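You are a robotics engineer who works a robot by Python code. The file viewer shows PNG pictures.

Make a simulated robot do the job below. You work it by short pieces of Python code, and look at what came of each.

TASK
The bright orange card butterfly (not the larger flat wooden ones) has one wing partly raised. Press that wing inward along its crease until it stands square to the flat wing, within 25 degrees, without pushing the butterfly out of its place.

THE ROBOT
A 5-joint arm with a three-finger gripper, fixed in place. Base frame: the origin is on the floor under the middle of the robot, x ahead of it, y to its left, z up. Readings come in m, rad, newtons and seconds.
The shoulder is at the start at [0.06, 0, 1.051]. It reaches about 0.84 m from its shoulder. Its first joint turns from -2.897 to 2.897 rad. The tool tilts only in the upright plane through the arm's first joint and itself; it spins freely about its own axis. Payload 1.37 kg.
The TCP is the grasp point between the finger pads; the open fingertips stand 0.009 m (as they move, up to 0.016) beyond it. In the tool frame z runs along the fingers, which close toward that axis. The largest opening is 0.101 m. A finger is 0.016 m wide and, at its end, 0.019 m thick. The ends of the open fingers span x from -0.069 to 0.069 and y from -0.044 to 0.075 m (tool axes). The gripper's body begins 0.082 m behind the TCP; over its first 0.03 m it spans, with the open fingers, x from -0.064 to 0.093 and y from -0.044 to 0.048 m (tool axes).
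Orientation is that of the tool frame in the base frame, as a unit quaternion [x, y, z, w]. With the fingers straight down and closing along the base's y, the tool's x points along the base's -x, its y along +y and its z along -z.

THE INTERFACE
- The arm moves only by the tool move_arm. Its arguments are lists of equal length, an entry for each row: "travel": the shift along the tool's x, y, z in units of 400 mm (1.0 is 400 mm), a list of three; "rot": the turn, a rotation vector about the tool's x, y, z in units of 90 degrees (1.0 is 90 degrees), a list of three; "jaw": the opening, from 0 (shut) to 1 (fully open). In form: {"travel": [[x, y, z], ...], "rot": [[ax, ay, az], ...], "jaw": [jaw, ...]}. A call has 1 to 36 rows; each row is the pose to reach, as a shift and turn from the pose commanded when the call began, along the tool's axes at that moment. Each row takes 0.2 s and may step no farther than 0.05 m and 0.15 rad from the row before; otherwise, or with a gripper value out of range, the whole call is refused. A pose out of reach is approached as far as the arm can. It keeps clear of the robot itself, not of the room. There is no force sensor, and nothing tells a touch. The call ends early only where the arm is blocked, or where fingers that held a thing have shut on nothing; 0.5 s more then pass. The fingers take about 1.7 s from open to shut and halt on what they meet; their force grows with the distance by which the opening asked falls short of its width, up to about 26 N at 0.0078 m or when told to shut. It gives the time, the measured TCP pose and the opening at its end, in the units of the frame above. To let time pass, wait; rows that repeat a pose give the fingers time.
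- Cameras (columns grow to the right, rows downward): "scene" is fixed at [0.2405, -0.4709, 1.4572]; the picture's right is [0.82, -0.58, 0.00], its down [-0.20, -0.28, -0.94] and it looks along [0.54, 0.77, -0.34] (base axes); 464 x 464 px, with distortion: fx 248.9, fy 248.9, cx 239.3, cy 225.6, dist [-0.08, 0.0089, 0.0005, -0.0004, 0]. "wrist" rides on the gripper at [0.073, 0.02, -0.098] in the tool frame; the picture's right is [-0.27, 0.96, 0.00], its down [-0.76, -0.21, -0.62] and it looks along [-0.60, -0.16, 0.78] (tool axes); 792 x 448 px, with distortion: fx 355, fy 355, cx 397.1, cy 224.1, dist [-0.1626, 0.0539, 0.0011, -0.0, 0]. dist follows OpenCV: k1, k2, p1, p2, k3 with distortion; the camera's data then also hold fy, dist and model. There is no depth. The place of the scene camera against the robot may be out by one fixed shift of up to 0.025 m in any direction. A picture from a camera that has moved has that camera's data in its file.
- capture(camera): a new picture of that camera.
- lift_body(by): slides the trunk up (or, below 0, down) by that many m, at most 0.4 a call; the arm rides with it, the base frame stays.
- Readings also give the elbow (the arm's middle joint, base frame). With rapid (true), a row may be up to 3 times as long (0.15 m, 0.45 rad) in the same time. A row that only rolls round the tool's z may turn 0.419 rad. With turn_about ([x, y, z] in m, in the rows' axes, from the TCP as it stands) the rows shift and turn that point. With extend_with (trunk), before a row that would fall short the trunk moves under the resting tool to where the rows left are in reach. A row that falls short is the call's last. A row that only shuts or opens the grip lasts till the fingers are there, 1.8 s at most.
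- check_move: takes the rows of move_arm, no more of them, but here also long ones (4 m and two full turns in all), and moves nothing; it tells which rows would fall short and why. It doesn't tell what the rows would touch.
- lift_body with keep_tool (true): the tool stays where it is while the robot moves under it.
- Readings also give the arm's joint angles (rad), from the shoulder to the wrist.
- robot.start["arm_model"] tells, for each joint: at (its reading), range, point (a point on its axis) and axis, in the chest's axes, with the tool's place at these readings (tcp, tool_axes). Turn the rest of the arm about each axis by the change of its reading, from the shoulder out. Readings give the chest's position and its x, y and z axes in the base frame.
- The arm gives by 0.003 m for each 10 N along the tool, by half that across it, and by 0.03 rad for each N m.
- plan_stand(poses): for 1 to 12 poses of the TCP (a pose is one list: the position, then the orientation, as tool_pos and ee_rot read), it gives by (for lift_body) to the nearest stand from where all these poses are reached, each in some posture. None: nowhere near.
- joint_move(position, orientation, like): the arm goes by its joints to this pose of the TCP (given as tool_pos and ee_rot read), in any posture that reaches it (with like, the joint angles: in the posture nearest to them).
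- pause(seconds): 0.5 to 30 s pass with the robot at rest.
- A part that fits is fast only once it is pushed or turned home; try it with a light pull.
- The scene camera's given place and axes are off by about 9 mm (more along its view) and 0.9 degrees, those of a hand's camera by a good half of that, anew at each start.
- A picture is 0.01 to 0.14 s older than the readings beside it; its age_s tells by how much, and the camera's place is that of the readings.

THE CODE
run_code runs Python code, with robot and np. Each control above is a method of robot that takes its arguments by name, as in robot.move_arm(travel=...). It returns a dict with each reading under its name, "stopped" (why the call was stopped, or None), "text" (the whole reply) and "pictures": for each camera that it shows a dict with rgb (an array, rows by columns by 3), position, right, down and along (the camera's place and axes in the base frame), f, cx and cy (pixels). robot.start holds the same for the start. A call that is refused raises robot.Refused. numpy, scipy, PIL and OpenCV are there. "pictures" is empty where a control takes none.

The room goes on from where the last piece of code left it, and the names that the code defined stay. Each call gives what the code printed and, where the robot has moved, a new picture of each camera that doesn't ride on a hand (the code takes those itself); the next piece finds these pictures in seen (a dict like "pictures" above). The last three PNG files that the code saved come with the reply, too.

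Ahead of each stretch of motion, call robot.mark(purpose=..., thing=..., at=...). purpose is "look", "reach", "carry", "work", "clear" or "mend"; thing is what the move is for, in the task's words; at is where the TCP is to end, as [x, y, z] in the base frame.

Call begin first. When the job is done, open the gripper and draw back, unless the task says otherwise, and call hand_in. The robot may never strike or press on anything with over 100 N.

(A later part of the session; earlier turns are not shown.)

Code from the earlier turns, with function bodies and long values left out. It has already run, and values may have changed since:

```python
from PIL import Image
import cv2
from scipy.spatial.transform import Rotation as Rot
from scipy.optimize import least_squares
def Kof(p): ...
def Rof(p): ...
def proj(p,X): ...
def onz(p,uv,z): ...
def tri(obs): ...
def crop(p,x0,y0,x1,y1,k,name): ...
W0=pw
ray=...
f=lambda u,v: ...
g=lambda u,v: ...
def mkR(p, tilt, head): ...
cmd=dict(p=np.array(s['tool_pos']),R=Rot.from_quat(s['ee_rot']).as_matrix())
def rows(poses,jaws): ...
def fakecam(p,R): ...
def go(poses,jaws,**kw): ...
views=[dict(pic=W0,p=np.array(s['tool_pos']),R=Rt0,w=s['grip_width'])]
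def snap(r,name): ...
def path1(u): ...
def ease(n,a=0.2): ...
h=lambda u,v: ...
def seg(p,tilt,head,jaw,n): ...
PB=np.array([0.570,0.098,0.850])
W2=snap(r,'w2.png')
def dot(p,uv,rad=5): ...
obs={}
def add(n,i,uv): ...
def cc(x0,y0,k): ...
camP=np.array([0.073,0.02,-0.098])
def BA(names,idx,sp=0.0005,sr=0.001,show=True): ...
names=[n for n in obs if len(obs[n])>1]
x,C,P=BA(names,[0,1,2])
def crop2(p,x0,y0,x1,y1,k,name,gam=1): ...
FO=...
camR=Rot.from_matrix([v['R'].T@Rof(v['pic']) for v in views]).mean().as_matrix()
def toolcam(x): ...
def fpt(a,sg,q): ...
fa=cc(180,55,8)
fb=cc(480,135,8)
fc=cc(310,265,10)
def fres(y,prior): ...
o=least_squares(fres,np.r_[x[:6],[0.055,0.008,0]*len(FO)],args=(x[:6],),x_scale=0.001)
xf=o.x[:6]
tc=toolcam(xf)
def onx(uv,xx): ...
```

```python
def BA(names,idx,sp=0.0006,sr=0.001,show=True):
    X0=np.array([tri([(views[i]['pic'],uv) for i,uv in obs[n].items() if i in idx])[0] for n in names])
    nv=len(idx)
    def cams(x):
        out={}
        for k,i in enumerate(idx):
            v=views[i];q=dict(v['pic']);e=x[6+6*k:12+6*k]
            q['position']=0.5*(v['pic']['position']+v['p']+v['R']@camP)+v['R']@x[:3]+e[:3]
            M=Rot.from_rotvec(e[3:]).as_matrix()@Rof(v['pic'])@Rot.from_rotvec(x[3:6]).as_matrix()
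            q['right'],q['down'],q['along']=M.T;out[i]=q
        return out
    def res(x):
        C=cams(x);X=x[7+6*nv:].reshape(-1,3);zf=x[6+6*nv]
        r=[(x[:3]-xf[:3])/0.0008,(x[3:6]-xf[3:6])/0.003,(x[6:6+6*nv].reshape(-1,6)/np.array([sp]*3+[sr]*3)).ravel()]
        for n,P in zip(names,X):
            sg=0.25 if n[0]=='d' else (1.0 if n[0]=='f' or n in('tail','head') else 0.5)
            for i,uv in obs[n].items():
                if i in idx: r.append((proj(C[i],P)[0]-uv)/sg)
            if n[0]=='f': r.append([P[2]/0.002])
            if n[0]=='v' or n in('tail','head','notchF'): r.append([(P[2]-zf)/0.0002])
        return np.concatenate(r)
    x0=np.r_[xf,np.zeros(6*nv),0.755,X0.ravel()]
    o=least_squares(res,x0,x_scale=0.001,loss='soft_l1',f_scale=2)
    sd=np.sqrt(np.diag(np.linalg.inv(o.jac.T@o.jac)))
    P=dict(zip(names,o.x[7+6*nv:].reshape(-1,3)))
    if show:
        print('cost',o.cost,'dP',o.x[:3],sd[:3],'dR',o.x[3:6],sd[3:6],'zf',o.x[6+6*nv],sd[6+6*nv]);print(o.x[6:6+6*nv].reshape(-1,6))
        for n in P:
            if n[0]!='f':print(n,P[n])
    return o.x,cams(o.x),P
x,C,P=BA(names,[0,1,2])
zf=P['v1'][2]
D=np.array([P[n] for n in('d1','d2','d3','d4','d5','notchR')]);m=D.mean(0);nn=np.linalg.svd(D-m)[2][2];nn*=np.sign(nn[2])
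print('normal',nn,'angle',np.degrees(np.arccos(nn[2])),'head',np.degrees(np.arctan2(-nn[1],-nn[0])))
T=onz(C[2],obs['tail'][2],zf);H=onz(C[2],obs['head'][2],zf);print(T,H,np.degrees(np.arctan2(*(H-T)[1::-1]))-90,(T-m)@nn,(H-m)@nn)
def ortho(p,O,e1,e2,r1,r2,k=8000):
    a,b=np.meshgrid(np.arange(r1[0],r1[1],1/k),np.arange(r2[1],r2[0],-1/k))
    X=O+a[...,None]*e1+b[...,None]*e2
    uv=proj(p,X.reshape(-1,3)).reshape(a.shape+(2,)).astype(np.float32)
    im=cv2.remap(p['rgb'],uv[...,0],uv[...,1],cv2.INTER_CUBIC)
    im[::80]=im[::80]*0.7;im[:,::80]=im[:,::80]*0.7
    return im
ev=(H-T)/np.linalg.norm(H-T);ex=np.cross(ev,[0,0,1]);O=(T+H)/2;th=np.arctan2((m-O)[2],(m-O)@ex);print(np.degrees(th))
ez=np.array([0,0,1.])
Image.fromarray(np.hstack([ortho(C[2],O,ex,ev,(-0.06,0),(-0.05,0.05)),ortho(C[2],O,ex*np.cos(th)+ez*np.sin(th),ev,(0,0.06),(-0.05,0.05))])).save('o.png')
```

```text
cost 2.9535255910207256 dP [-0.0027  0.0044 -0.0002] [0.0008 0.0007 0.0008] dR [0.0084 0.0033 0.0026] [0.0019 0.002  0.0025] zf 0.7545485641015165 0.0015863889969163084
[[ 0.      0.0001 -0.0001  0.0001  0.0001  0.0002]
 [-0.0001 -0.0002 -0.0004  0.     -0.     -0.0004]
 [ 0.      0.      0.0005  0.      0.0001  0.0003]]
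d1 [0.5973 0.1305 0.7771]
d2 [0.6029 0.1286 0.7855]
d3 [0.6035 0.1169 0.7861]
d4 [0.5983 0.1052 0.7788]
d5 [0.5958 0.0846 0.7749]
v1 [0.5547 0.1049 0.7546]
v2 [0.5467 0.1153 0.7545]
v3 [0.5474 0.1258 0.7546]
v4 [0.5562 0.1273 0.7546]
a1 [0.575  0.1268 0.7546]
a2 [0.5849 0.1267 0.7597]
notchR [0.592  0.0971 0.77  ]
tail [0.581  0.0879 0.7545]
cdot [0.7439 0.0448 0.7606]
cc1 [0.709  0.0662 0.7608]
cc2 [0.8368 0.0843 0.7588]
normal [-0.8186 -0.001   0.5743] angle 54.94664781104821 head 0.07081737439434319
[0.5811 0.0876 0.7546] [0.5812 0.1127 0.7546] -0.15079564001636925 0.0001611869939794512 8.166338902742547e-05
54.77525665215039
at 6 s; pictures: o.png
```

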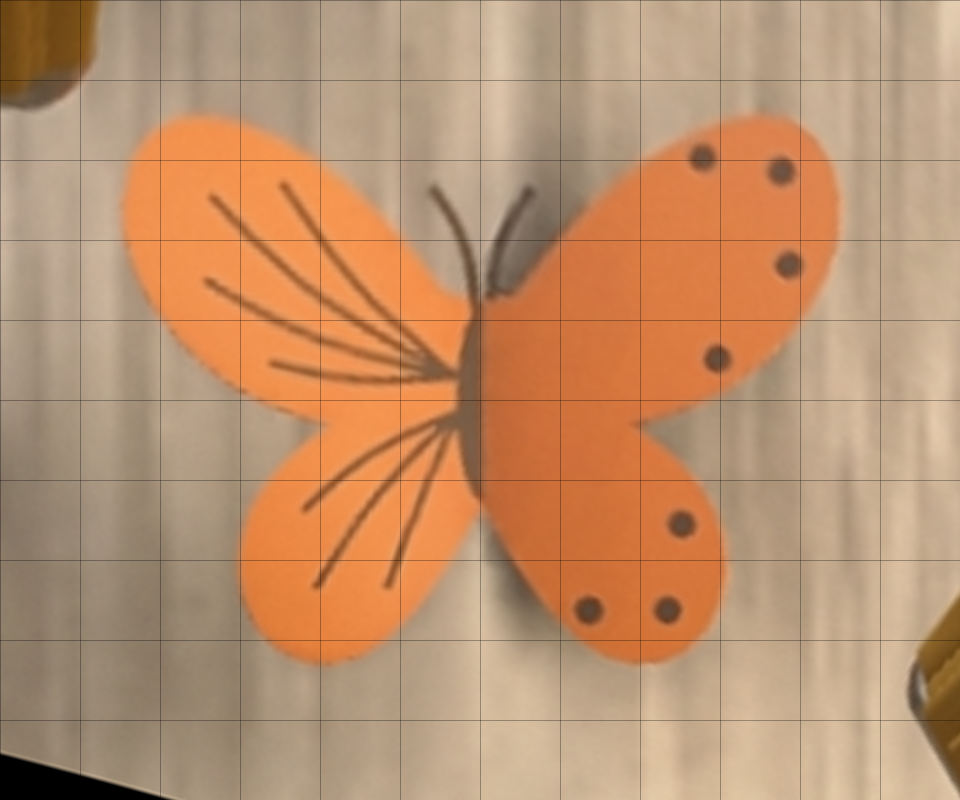

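```python
FM=dict(N=8,pitch=0.0122,a0=np.radians(24),d=0.006,L=0.0185)
def chain(bend,FM=FM):
    # list of segments: (inner start, inner end, outward normal) in (r,z)
    a0=FM['a0'];t=np.array([np.sin(a0),np.cos(a0)]);n=np.array([t[1],-t[0]])
    j=np.array([0.0579,0.009])+n*FM['d']-t*(FM['L']+(FM['N']-1)*FM['pitch']);out=[]
    for k in range(FM['N']):
        a=a0-bend*(k+1)/FM['N'];t=np.array([np.sin(a),np.cos(a)]);n=np.array([t[1],-t[0]])
        l=FM['L'] if k==FM['N']-1 else FM['pitch']
        out.append((j-n*FM['d'],j+t*l-n*FM['d'],n));j=j+t*l
    return out
from scipy.optimize import brentq
def wof(b): c=chain(b)[-1];return 2*min(c[0][0],c[1][0])
def bof(w): return brentq(lambda b:wof(b)-w,-0.1,1.4)
for d in (0.0,0.004,0.0095):
    FM['d']=d;print(d)
    for w in (0.1,0.08,0.06,0.05,0.04,0.03,0.02,0.01,0):
        b=bof(w);c=chain(b)[-1];print('  ',w,round(np.degrees(b),1),c[0],c[1],c[1]+c[2]*0.019)
```

```text
0.0
   0.1 0.6 [ 0.05   -0.0077] [0.0574 0.0092] [0.0748 0.0017]
   0.08 14.8 [ 0.04   -0.0043] [0.043 0.014] [0.0617 0.011 ]
   0.06 27.1 [ 0.031  -0.0025] [0.03  0.016] [0.049 0.017]
   0.05 31.8 [ 0.0275 -0.0022] [0.025  0.0161] [0.0438 0.0187]
   0.04 36.6 [ 0.024 -0.002] [0.02  0.016] [0.0385 0.0202]
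   0.03 41.3 [ 0.0205 -0.002 ] [0.015  0.0156] [0.0331 0.0213]
   0.02 46.2 [ 0.017  -0.0023] [0.01   0.0149] [0.0276 0.0221]
   0.01 51.1 [ 0.0134 -0.0027] [0.005  0.0138] [0.0219 0.0225]
   0 56.1 [ 0.0098 -0.0033] [-0.      0.0124] [0.0161 0.0225]
0.004
   0.1 0.5 [ 0.05   -0.0078] [0.0574 0.0092] [0.0748 0.0016]
   0.08 14.4 [ 0.04   -0.0053] [0.0431 0.013 ] [0.0618 0.0098]
   0.06 26.8 [ 0.0309 -0.0044] [0.03   0.0141] [0.049 0.015]
   0.05 31.6 [ 0.0274 -0.0043] [0.025 0.014] [0.0438 0.0165]
   0.04 36.3 [ 0.024  -0.0045] [0.02   0.0136] [0.0386 0.0176]
   0.03 41.2 [ 0.0205 -0.0048] [0.015  0.0128] [0.0332 0.0184]
   0.02 46.1 [ 0.017  -0.0054] [0.01   0.0118] [0.0276 0.0189]
   0.01 51.2 [ 0.0134 -0.0061] [0.005  0.0103] [0.0219 0.019 ]
   0 56.3 [ 0.0099 -0.0071] [-0.      0.0086] [0.0161 0.0187]
0.0095
   0.1 0.5 [ 0.05   -0.0078] [0.0574 0.0091] [0.0748 0.0016]
   0.08 13.8 [ 0.04   -0.0066] [0.0433 0.0116] [0.062  0.0082]
   0.06 26.4 [ 0.0308 -0.0068] [0.03   0.0116] [0.049  0.0124]
   0.05 31.1 [ 0.0273 -0.0073] [0.025  0.0111] [0.0439 0.0135]
   0.04 36.0 [ 0.0238 -0.0079] [0.02   0.0102] [0.0386 0.0142]
   0.03 41.0 [ 0.0204 -0.0087] [0.015 0.009] [0.0332 0.0146]
   0.02 46.0 [ 0.0169 -0.0097] [0.01   0.0075] [0.0276 0.0146]
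   0.01 51.3 [ 0.0135 -0.0109] [0.005  0.0055] [0.0219 0.0143]
   0 56.8 [ 0.01   -0.0124] [0.     0.0032] [0.016  0.0135]
at 6 s; pictures: none, as the robot has not moved
```

```python
FM['d']=0.0075
im=ortho(C[2],O,ex*np.cos(th)+ez*np.sin(th),ev,(0,0.06),(-0.05,0.05)).astype(float)
mk=((im[...,0]-im[...,2])/(im[...,0]+1)>0.5).astype(np.uint8)
ct=max(cv2.findContours(mk,cv2.RETR_EXTERNAL,cv2.CHAIN_APPROX_NONE)[0],key=cv2.contourArea)
mk[:]=0;cv2.drawContours(mk,[ct],-1,1,-1)
OUT=np.c_[ct[::4,0,0]/8000,0.05-ct[::4,0,1]/8000]
yy,xx=np.nonzero(mk[::6,::6]);WP=np.r_[OUT,np.c_[xx*6/8000,0.05-yy*6/8000]]
def wing(thd,pts=WP,O_=None,ex_=None):
    O_=O if O_ is None else O_;ex_=ex if ex_ is None else ex_
    t=np.radians(thd);return O_+pts[:,:1]*(ex_*np.cos(t)+ez*np.sin(t))+pts[:,1:]*np.cross(ez,ex_)
HW=0.0072
def hits(X,p,R,w,ang):
    Q=(X-p)@R;a=np.radians(ang);rr=Q[:,0]*np.cos(a)+Q[:,1]*np.sin(a);tt=-Q[:,0]*np.sin(a)+Q[:,1]*np.cos(a)
    q=np.c_[rr,Q[:,2]];m=np.zeros(len(X),bool)
    for s0,s1,n in chain(bof(w)):
        l=np.linalg.norm(s1-s0);t=(s1-s0)/l;al=(q-s0)@t;de=(q-s0)@n
        m|=(al>=0)&(al<=l)&(de>=0)&(de<=0.019)&(abs(tt)<HW)
    return m
def pinpose(pin,tilt,w,head=0.):
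    c=chain(bof(w))[-1];oc=c[1]+c[2]*0.019;q=np.array([0,oc[0],oc[1]]);p=np.array(pin,float)
    for i in range(4):
        R=mkR(p,tilt,head);p=pin-R@q+ez*abs(R[2,0])*0.006
    return p,mkR(p,tilt,head)
def rng(p,R,w):
    far=[t for t in range(40,140) if (hits(wing(t),p,R,w,210)|hits(wing(t),p,R,w,-30)).any()]
    near=[t for t in range(40,170) if hits(wing(t),p,R,w,90).any()]
    t=max(far) if far else None
    c=None
    if t: c=WP[hits(wing(t),p,R,w,210)|hits(wing(t),p,R,w,-30)].mean(0)
    return t,min(near) if near else None,c
def low(p,R,w,ang):
    c=chain(bof(w))[-1]
    return min((p+R@fpt(ang,sg,[q[0],HW,q[1]]))[2] for q in (c[1],c[1]+c[2]*0.019) for sg in(1,-1))-zf
pin=O-0.023*ex+0.006*ev
for tilt,w in [(4,.08),(4,.07),(4,.06),(4,.055),(4,.05),(5,.045),(6,.04),(8,.035),(11,.03),(14,.025),(17,.02),(20,.02),(20,.017),(20,.014)]:
    p,R=pinpose(pin,tilt,w);print(tilt,w,p,rng(p,R,w),np.array([low(p,R,w,a) for a in(90,210,-30)]))
```

```text
4 0.08 [0.6194 0.1061 0.7676] (None, 88, None) [-0.002   0.0026  0.0016]
4 0.07 [0.6123 0.106  0.7699] (None, 95, None) [-0.      0.0041  0.0031]
4 0.06 [0.6061 0.106  0.7713] (None, 100, None) [-0.      0.0053  0.0041]
4 0.055 [0.6036 0.106  0.7718] (None, 102, None) [-0.      0.005   0.0038]
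4 0.05 [0.6009 0.106  0.7722] (49, 104, array([0.0408, 0.0333])) [-0.      0.0047  0.0036]
5 0.045 [0.598  0.1059 0.7732] (57, 107, array([0.042 , 0.0322])) [-0.      0.0055  0.0042]
6 0.04 [0.595  0.1059 0.774 ] (64, 110, array([0.0426, 0.0312])) [-0.      0.0062  0.0047]
8 0.035 [0.5916 0.1058 0.7752] (72, 114, array([0.0435, 0.0298])) [-0.      0.0076  0.0057]
11 0.03 [0.5878 0.1056 0.7767] (79, 118, array([0.0437, 0.0284])) [-0.      0.0095  0.0072]
14 0.025 [0.5839 0.1054 0.7777] (87, 122, array([0.0444, 0.0266])) [-0.0001  0.011   0.0082]
17 0.02 [0.58   0.1052 0.7783] (94, 124, array([0.0434, 0.025 ])) [-0.0001  0.0119  0.0089]
20 0.02 [0.5788 0.1051 0.7794] (97, 124, array([0.0447, 0.0245])) [-0.0001  0.014   0.0105]
20 0.017 [0.5772 0.1051 0.7788] (100, 125, array([0.0197, 0.0176])) [-0.0001  0.013   0.0097]
20 0.014 [0.5756 0.1051 0.7782] (109, 125, array([0.0173, 0.0155])) [-0.0001  0.0121  0.0089]
at 6 s; pictures: none, as the robot has not moved
```

```python
HD=-4.
pin=O-0.0235*ex+0.006*ev
pC,RC=pinpose(pin+0.012*ez,4,0.064,HD);print(pC)
us=ease(8);poses=[];jaws=[]
for u in us:
    uxy=1-(1-u)**2.5
    p=np.r_[PB[:2]+(pC-PB)[:2]*uxy,PB[2]+(pC-PB)[2]*u]
    poses.append((p,mkR(p,12-8*uxy,-3+(HD+3)*u)));jaws.append(0.8+(0.064/0.101-0.8)*u)
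bad=[any(hits(wing(t),p+dx*ex,R,j*0.101,a).any() for a in(90,210,-30) for t in (50,55,60) for dx in(-0.005,0,0.005)) for (p,R),j in zip(poses,jaws)]
print(bad)
if not any(bad):
    robot.mark(purpose='reach',thing='orange card butterfly',at=pC.tolist())
    r=go(poses,jaws);W3=snap(r,'w3.png')
```

```text
[0.6076 0.1025 0.7829]
[False, False, False, False, False, False, False, False]
t: 8.0
tool_pos: [0.6071, 0.1019, 0.7812]
ee_rot: [-0.681, 0.731, -0.02, 0.028]
grip_width: 0.0621
joint angles: [-0.183, 1.124, 0.0, 1.173, 0.0, 0.778, -1.318]
elbow: [0.3745, 0.0581, 1.1633]
joints allow a turn about the tool's z of: [4.189, -1.571]
trunk travel left (down, up): [-0.45, 0.14]
chest position: [-0.0002, 0.001, 1.0507]
chest axes: [[1.0, 0.0, -0.0005], [0.0, 1.0, -0.001], [0.0005, 0.001, 1.0]]
err [-0.0005 -0.0006 -0.0017] [-0.0037  0.0004 -0.0017]
at 8 s; pictures: scene, w3.png
```

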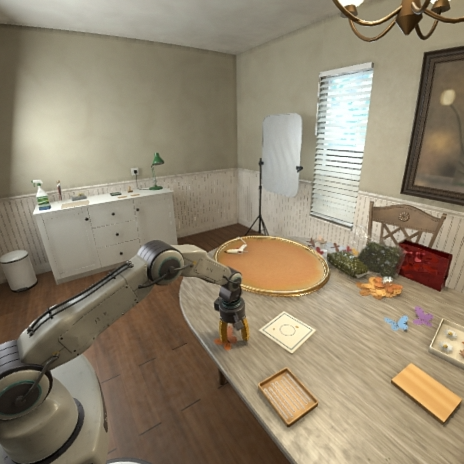

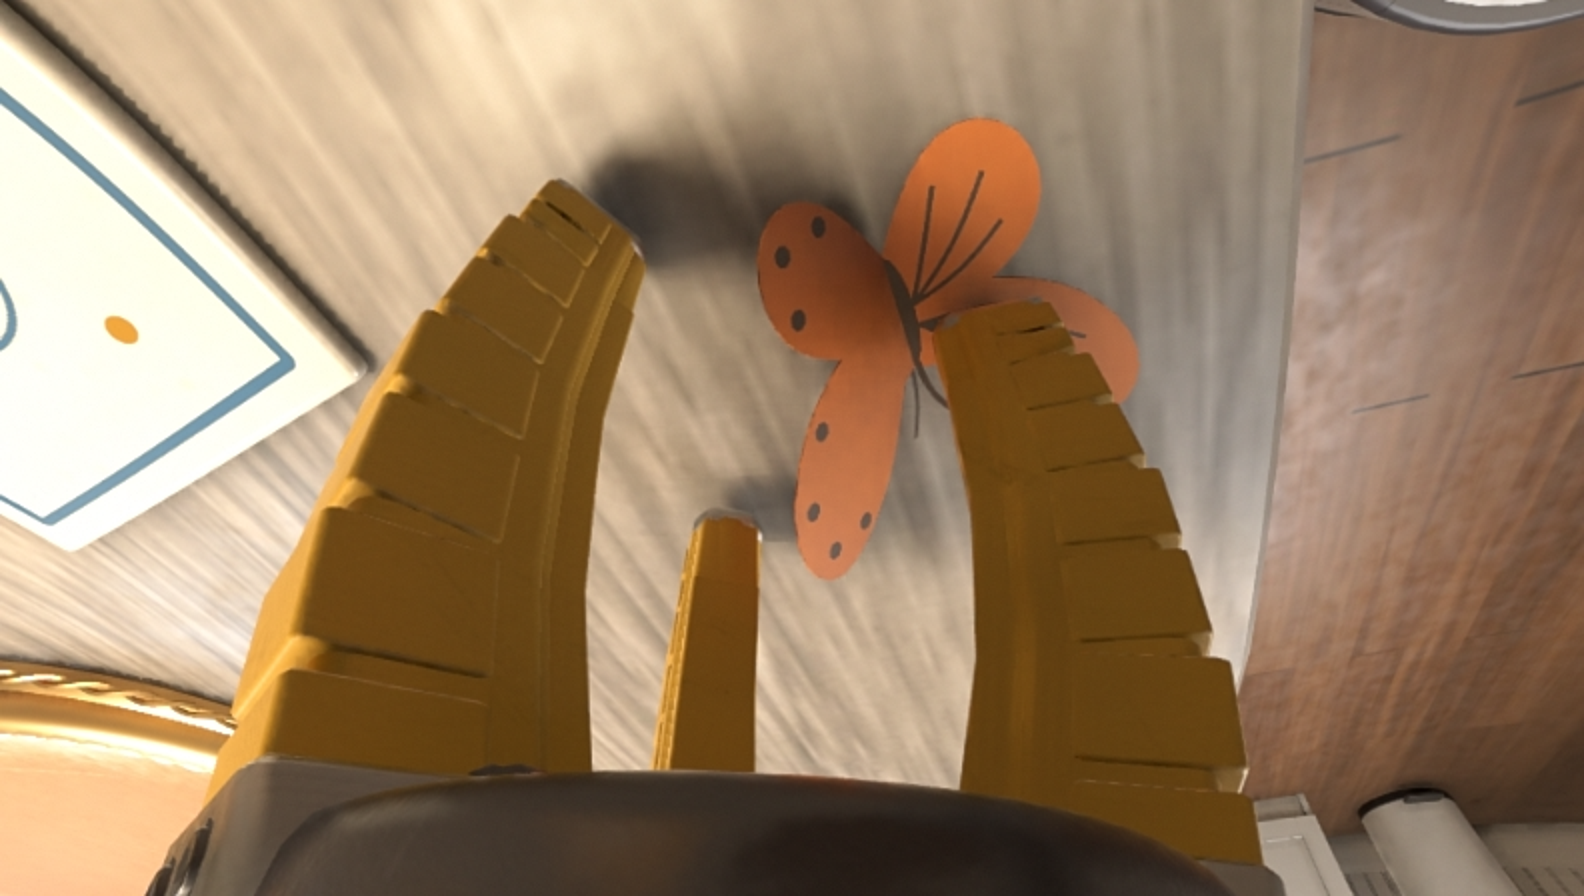

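```python
for n,b in [('d1',(866,521)),('d2',(835,551)),('d3',(813,512)),('d4',(822,432)),('d5',(798,320)),('d6',(782,257)),('d7',(818,227))]: add(n,3,dot(W3,h(*b),7))
for n,b in [('v5',(932,186)),('v6',(981,171)),('v7',(1001,220)),('v2',(1086,336)),('a2',(916,438)),('notchR',(839,360)),('tail',(884,259)),('cdot',(121.5,330)),('cc1',(293,363)),('cc2',(49,523)),('f1',(1516,104)),('f7',(1429,396)),('f4',(1512,377))]: add(n,3,h(*b))
names=[n for n in obs if len(obs[n])>1]
x,C,P=BA(names,[0,1,2,3])
def overlay(pic,w,name,box=(230,60,600,330),k=4,extra=None):
    x0,y0,x1,y1=box
    im=np.array(Image.fromarray(((pic['rgb'][y0:y1,x0:x1]/255.)**0.7*255).astype(np.uint8)).resize(((x1-x0)*k,(y1-y0)*k),Image.BICUBIC))
    px=lambda uv:np.round((uv-[x0,y0]+.5)*k-.5).astype(np.int32)
    tc=toolcam(xf);ch=chain(bof(w))
    for a,sg in[(-30,1),(90,-1),(210,1),(210,-1)]:
        pts=[fpt(a,sg,[c[0][0],0.0064,c[0][1]]) for c in ch[2:]];c=ch[-1]
        pts.append(fpt(a,sg,[c[1][0],0.006,c[1][1]]));q=c[1]+c[2]*0.019;pts.append(fpt(a,sg,[q[0],0.0075,q[1]]))
        cv2.polylines(im,[px(proj(tc,pts))],False,(0,255,255),1)
    if extra is not None:
        for e in extra: cv2.polylines(im,[px(e)],True,(0,0,255),1)
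    Image.fromarray(im).save(name)
overlay(W3,0.064,'ov.png',extra=[proj(C[3],wing(55,OUT)),proj(C[3],wing(180,OUT))])
```

```text
cost 873.3978532215566 dP [-0.0026  0.0044 -0.0001] [0.0008 0.0007 0.0008] dR [0.0085 0.003  0.002 ] [0.0018 0.0019 0.0024] zf 0.7537343024065258 0.0012257325353432188
[[-0.      0.0001 -0.0002  0.0001  0.0002  0.0002]
 [-0.0002  0.0001 -0.0003 -0.0007  0.0007  0.0004]
 [ 0.0001  0.      0.0005 -0.0006  0.0009  0.0012]
 [ 0.0001 -0.0002  0.0001  0.0017 -0.0022 -0.0023]]
d1 [0.5967 0.1303 0.7774]
d2 [0.6031 0.1285 0.7848]
d3 [0.6037 0.117  0.7853]
d4 [0.5985 0.1053 0.778 ]
d5 [0.5959 0.0846 0.7743]
d6 [0.5949 0.0738 0.773 ]
d7 [0.5891 0.0738 0.7649]
v1 [0.5548 0.1048 0.7537]
v2 [0.5468 0.1153 0.7537]
v3 [0.5474 0.1258 0.7538]
v4 [0.5562 0.1273 0.7537]
a1 [0.575  0.1267 0.754 ]
a2 [0.585  0.1266 0.7592]
notchR [0.5927 0.0973 0.7688]
tail [0.5812 0.0878 0.7537]
v5 [0.5695 0.0767 0.7537]
v6 [0.5607 0.0766 0.7537]
v7 [0.5591 0.0864 0.7537]
cdot [0.7447 0.0447 0.7597]
cc1 [0.7099 0.0663 0.7592]
cc2 [0.836  0.0841 0.7594]
at 8 s; pictures: ov.png
```

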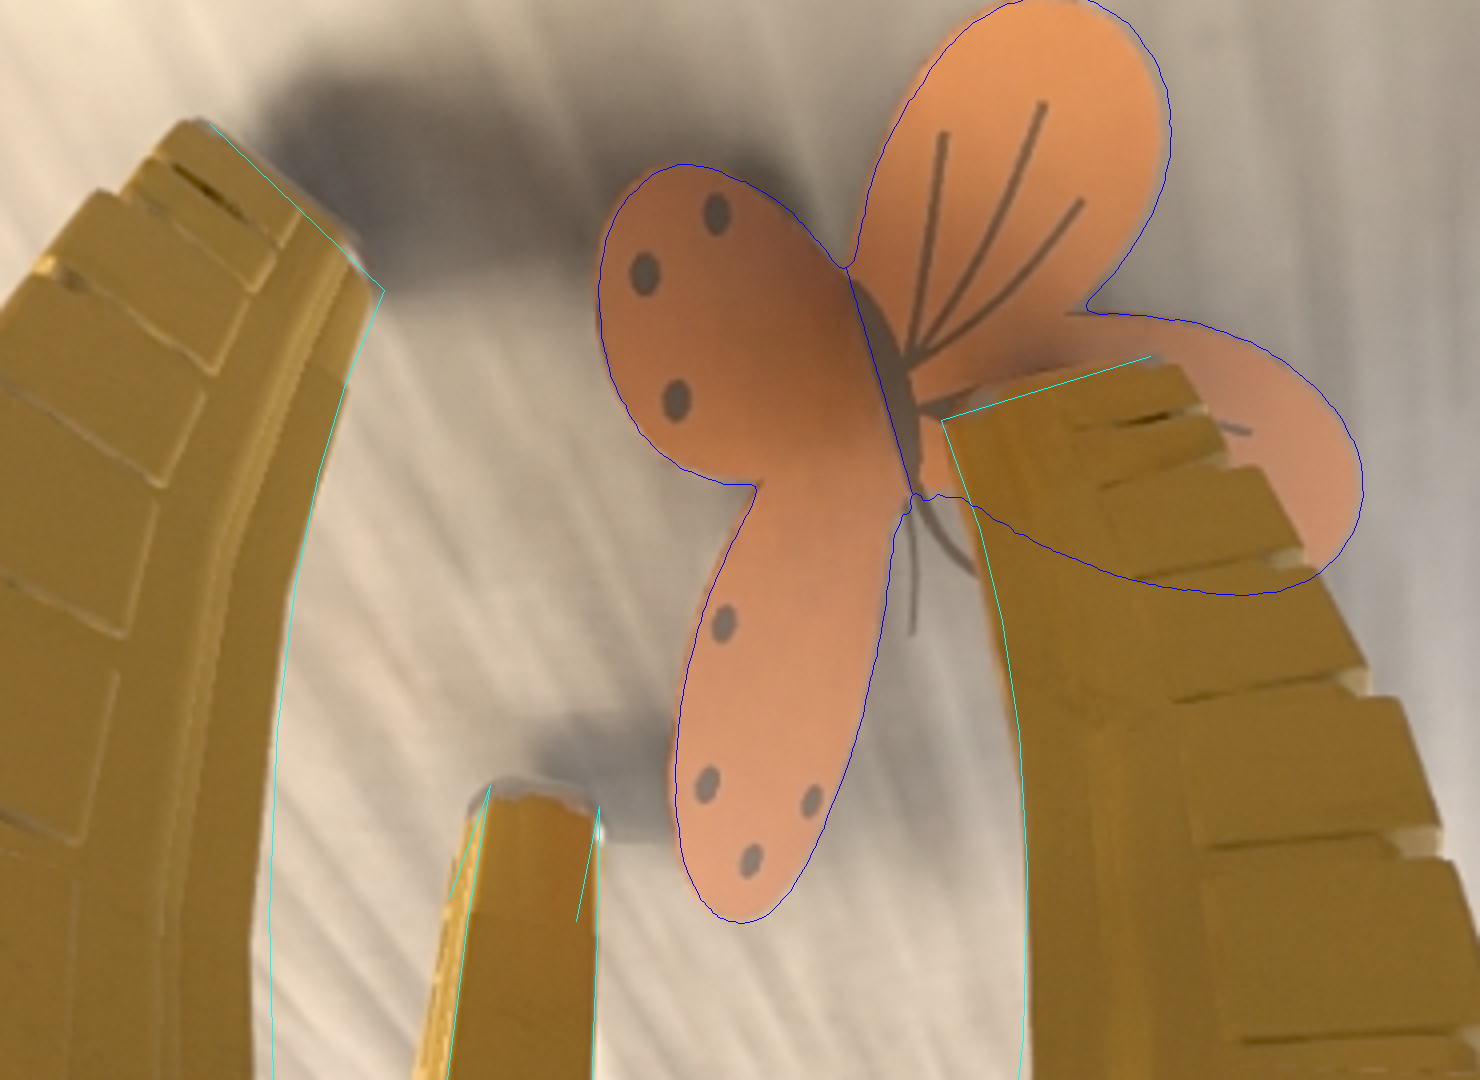

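```python
for n in names:
    for i,uv in obs[n].items():
        e=proj(C[i],P[n])[0]-uv
        if np.linalg.norm(e)>1.0: print(n,i,e)
a3=cc(230,60,4)
for n,b in [('d1',(812,801)),('d2',(751,861)),('d3',(708,784)),('d4',(724,624))]:
    print(n,obs[n][3],a3(*b));add(n,3,a3(*b))
for n in('f1','f7','f4'):
    print(n,onz(C[3],obs[n][3],0),P[n])
    if np.linalg.norm(proj(C[3],P[n])[0]-obs[n][3])>5: del obs[n][3]
x,C,P=BA(names,[0,1,2,3])
v=views[3];print(v['pic']['position']-v['R']@camP-pC, v['p']-pC)
tcp3=C[3]['position']-v['R']@(camP+x[:3]);print('tcp3-cmd',tcp3-pC)
```

```text
f1 1 [ 0.9472 -1.2206]
f1 2 [ 1.3158 -1.2832]
f1 3 [-199.4834   51.068 ]
f4 1 [ 0.7175 -1.0263]
f4 2 [ 1.4833 -1.229 ]
f4 3 [-77.1865  15.6566]
f7 1 [ 0.8724 -1.1218]
f7 2 [ 1.3636 -1.2051]
f7 3 [-72.6207  14.8056]
d1 [435.1466 260.7507] (432.625, 259.875)
d2 [417.3734 274.7349] (417.375, 274.875)
d3 [406.423  255.6858] (406.625, 255.625)
d4 [410.5316 215.5452] (410.625, 215.625)
f1 [-0.1357  0.4502  0.    ] [0.3355 0.4459 0.0002]
f7 [-0.1363  0.893   0.    ] [0.0939 0.8873 0.0001]
f4 [-0.2539  0.89   -0.    ] [-0.0243  0.8856  0.0001]
cost 7.970174883170604 dP [-0.0025  0.0045 -0.0002] [0.0008 0.0007 0.0008] dR [0.0087 0.0037 0.0034] [0.0018 0.0019 0.0024] zf 0.7540488382750643 0.0012429544977445237
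[[-0.      0.0001 -0.0002  0.0001  0.0002  0.0002]
 [-0.0001 -0.     -0.0006  0.0001  0.     -0.0004]
 [-0.0001  0.0001  0.0002  0.0002  0.0001  0.0005]
 [ 0.0002 -0.0002  0.0005 -0.     -0.0001 -0.0002]]
d1 [0.5971 0.1305 0.7767]
d2 [0.6027 0.1286 0.7849]
d3 [0.6032 0.1169 0.7856]
d4 [0.5981 0.1052 0.7782]
d5 [0.5956 0.0846 0.7744]
d6 [0.5946 0.0739 0.7727]
d7 [0.5888 0.0739 0.7648]
v1 [0.5545 0.1049 0.7541]
v2 [0.5463 0.1153 0.7541]
v3 [0.5472 0.1259 0.7541]
v4 [0.5559 0.1273 0.7541]
a1 [0.5748 0.1268 0.7541]
a2 [0.5845 0.1266 0.7595]
notchR [0.5923 0.0973 0.769 ]
tail [0.5808 0.0878 0.754 ]
v5 [0.5691 0.0767 0.7541]
v6 [0.5603 0.0766 0.754 ]
v7 [0.5586 0.0864 0.7541]
cdot [0.7438 0.0447 0.76  ]
cc1 [0.7092 0.0662 0.7594]
cc2 [0.8352 0.0841 0.7592]
[ 0.     -0.002  -0.0015] [-0.0005 -0.0006 -0.0017]
tcp3-cmd [ 0.     -0.0015 -0.0011]
at 8 s; pictures: none, as the robot has not moved
```

```python
zf=P['v1'][2];O=np.array([0.5808,0.1002,zf]);xc=x[:6].copy()
off=np.array([0,0.0015,0.0011])
ew=ex*np.cos(np.radians(54.8))+ez*np.sin(np.radians(54.8));en=np.cross(ew,ev)
LOC={n:np.array([(P[n]-O)@ew,(P[n]-O)@ev,(P[n]-O)@en]) for n in P if n[0]=='d'}
LOF={n:np.array([(P[n]-O)@ex,(P[n]-O)@ev,0]) for n in P if n[0]=='v' or n=='tail'}
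print(LOC)
pin=O-0.0235*ex+0.006*ev
w0=0.064;w1=0.055;poses=[];jaws=[]
for u,uw in zip([.2,.45,.68,.85,.95,1],[.35,.7,1,1,1,1]):
    w=w0+(w1-w0)*uw
    p,R=pinpose(pin+off+ez*(0.0114-0.0119*u),4,w,HD);poses.append((p,R));jaws.append(w/0.101)
print(poses[0][0],poses[-1][0])
robot.mark(purpose='reach',thing='flat wing of the orange card butterfly',at=poses[-1][0].tolist())
r=go(poses,jaws);W4=snap(r,'w4.png')
def cam_cmd(pic):
    q=dict(pic);q['position']=cmd['p']-off+cmd['R']@(camP+xc[:3]);M=Rof(pic)@Rot.from_rotvec(xc[3:6]).as_matrix();q['right'],q['down'],q['along']=M.T;return q
def cam_meas(v):
    q=dict(v['pic']);q['position']=0.5*(v['pic']['position']+v['p']+v['R']@camP)+v['R']@xc[:3];M=Rof(v['pic'])@Rot.from_rotvec(xc[3:6]).as_matrix();q['right'],q['down'],q['along']=M.T;return q
c4=cam_meas(views[-1])
overlay(W4,w1,'ov.png',box=(230,50,600,330),extra=[proj(c4,wing(55,OUT)),proj(c4,wing(180,OUT))])
```

```text
{'d1': array([ 0.0278,  0.0303, -0.0002]), 'd2': array([ 0.0378,  0.0285, -0.0001]), 'd3': array([ 0.0387,  0.0168, -0.0001]), 'd4': array([ 0.0297,  0.0051, -0.0002]), 'd5': array([ 0.0251, -0.0155, -0.0004]), 'd6': array([ 0.0233, -0.0263, -0.0006]), 'd7': array([ 0.0135, -0.0263, -0.0004])}
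[0.6056 0.1042 0.7808] [0.6026 0.1043 0.7719]
t: 9.5
tool_pos: [0.6, 0.104, 0.7776]
ee_rot: [-0.682, 0.731, -0.016, 0.025]
grip_width: 0.0549
joint angles: [-0.19, 1.127, 0.0, 1.19, 0.0, 0.764, -1.312]
elbow: [0.3763, 0.0616, 1.1661]
joints allow a turn about the tool's z of: [4.189, -1.571]
trunk travel left (down, up): [-0.45, 0.14]
chest position: [-0.0006, 0.0017, 1.0512]
chest axes: [[1.0, 0.0001, 0.0008], [-0.0001, 1.0, -0.0008], [-0.0008, 0.0008, 1.0]]
err [-0.0026 -0.0003  0.0057] [-0.0024  0.0102 -0.0001]
at 10 s; pictures: scene, w4.png, ov.png
```

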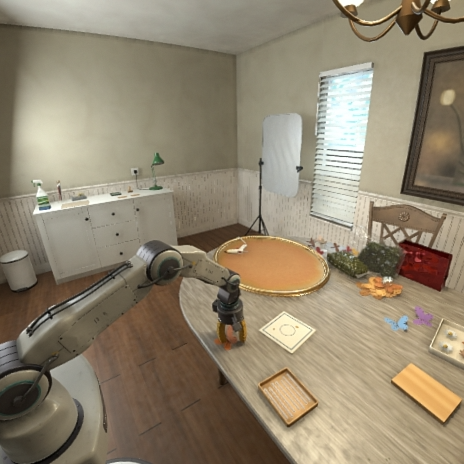

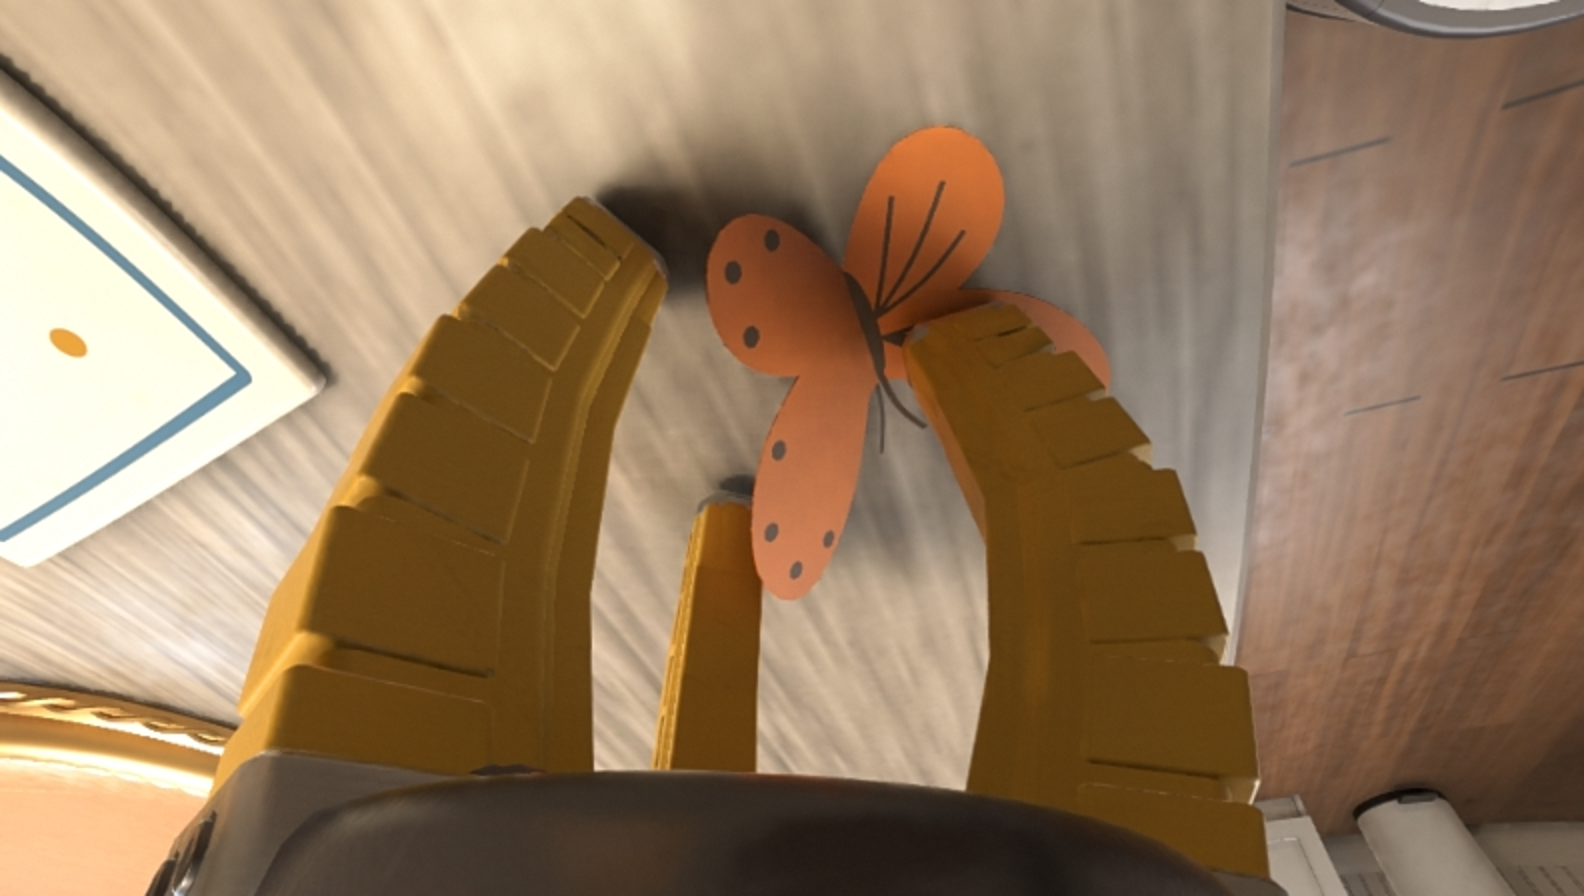

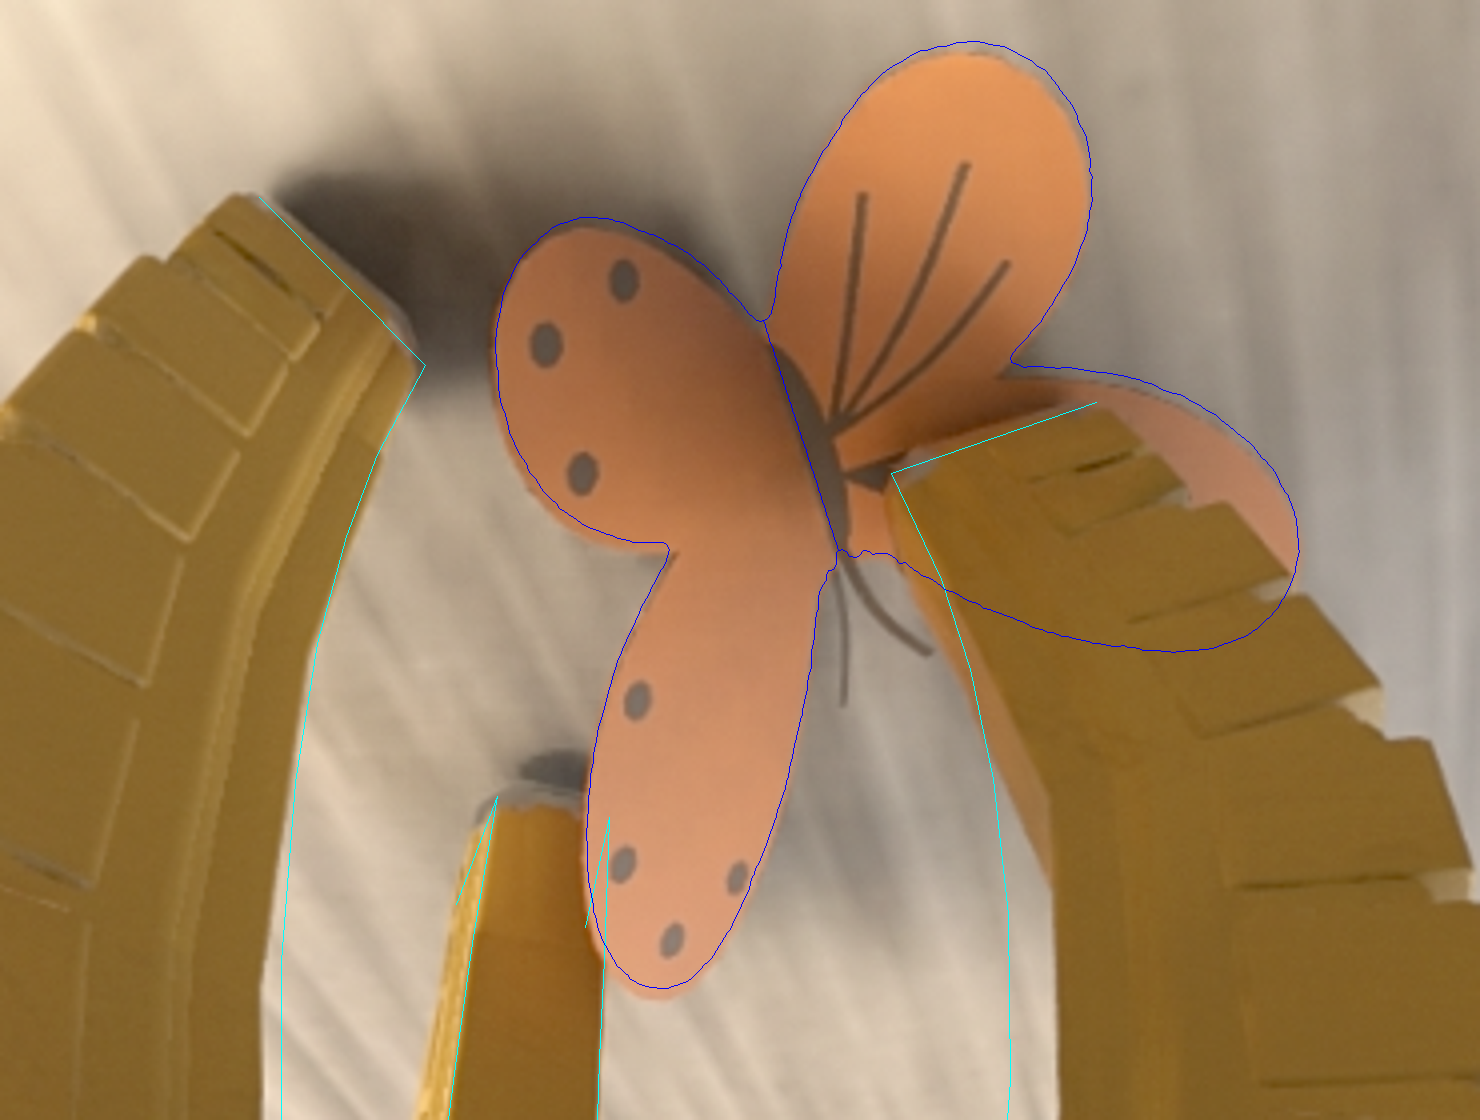

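```python
a4=cc(230,50,4)
for n,b in [('d1',(738,878)),('d2',(672,941)),('d3',(623,864)),('d4',(637,701)),('d5',(582,474)),('d6',(546,345)),('d7',(624,281)),('v5',(863,193)),('v6',(966,162)),('v7',(1008,261)),('a2',(844,707)),('a1',(933,654))]: add(n,4,a4(*b))
add('cdot',4,h(68.5,343));add('cc1',4,h(250,378))
x,C,P=BA(names,[0,1,2,3,4],show=False)
print(x[:6],x[6:36].reshape(-1,6),P['v1'])
print({n:(proj(C[4],P[n])[0]-obs[n][4]).round(1) for n in names if 4 in obs[n]})
v=views[4]
for uv in [a4(1095,403),a4(1075,402)]:
    X=onz(C[4],uv,P['v1'][2]);d1=np.linalg.norm(X-C[4]['position'])
    o_,d=ray(toolcam(xf),uv);d0=(0.0072-o_[0])/d[0];print(X-O,d1/d0)
crop2(W3,440,130,660,410,4,'fa.png',0.6)
crop2(W4,440,130,660,410,4,'fb.png',0.6)
Image.fromarray(np.hstack([np.array(Image.open('fa.png')),np.array(Image.open('fb.png'))])).save('fa.png')
crop2(W3,180,80,400,400,4,'fb.png',0.6);t1=np.array(Image.open('fb.png'))
crop2(W4,180,80,400,400,4,'fb.png',0.6);Image.fromarray(np.hstack([t1,np.array(Image.open('fb.png'))])).save('fb.png')
```

```text
[-0.0026  0.0044 -0.0002  0.0082  0.0038  0.003 ] [[-0.      0.0001 -0.0001  0.0001  0.0002  0.0002]
 [-0.0001  0.     -0.0005  0.0001  0.0001 -0.0003]
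 [-0.      0.0003  0.0004  0.0002  0.0001  0.0006]
 [ 0.0003  0.      0.0008 -0.0001  0.0001 -0.0001]
 [-0.0001 -0.0005 -0.0004  0.     -0.0003 -0.0002]] [0.5545 0.105  0.7545]
{'d1': array([-0.1,  0. ]), 'd2': array([0., 0.]), 'd3': array([0. , 0.1]), 'd4': array([ 0.2, -0. ]), 'd5': array([ 0.1, -0.2]), 'd6': array([ 0. , -0.1]), 'd7': array([-0., -0.]), 'a1': array([-0.2,  0.2]), 'a2': array([-0.1,  0.1]), 'v5': array([-0. ,  0.1]), 'v6': array([-0.2,  0.2]), 'v7': array([-0.1,  0.3]), 'cdot': array([0.2, 0.2]), 'cc1': array([-0.4,  0.1])}
[-0.0272  0.0022  0.0005] 1.0484731959232299
[-0.0254  0.0016  0.0005] 1.040286874183969
at 10 s; pictures: fa.png, fb.png
```

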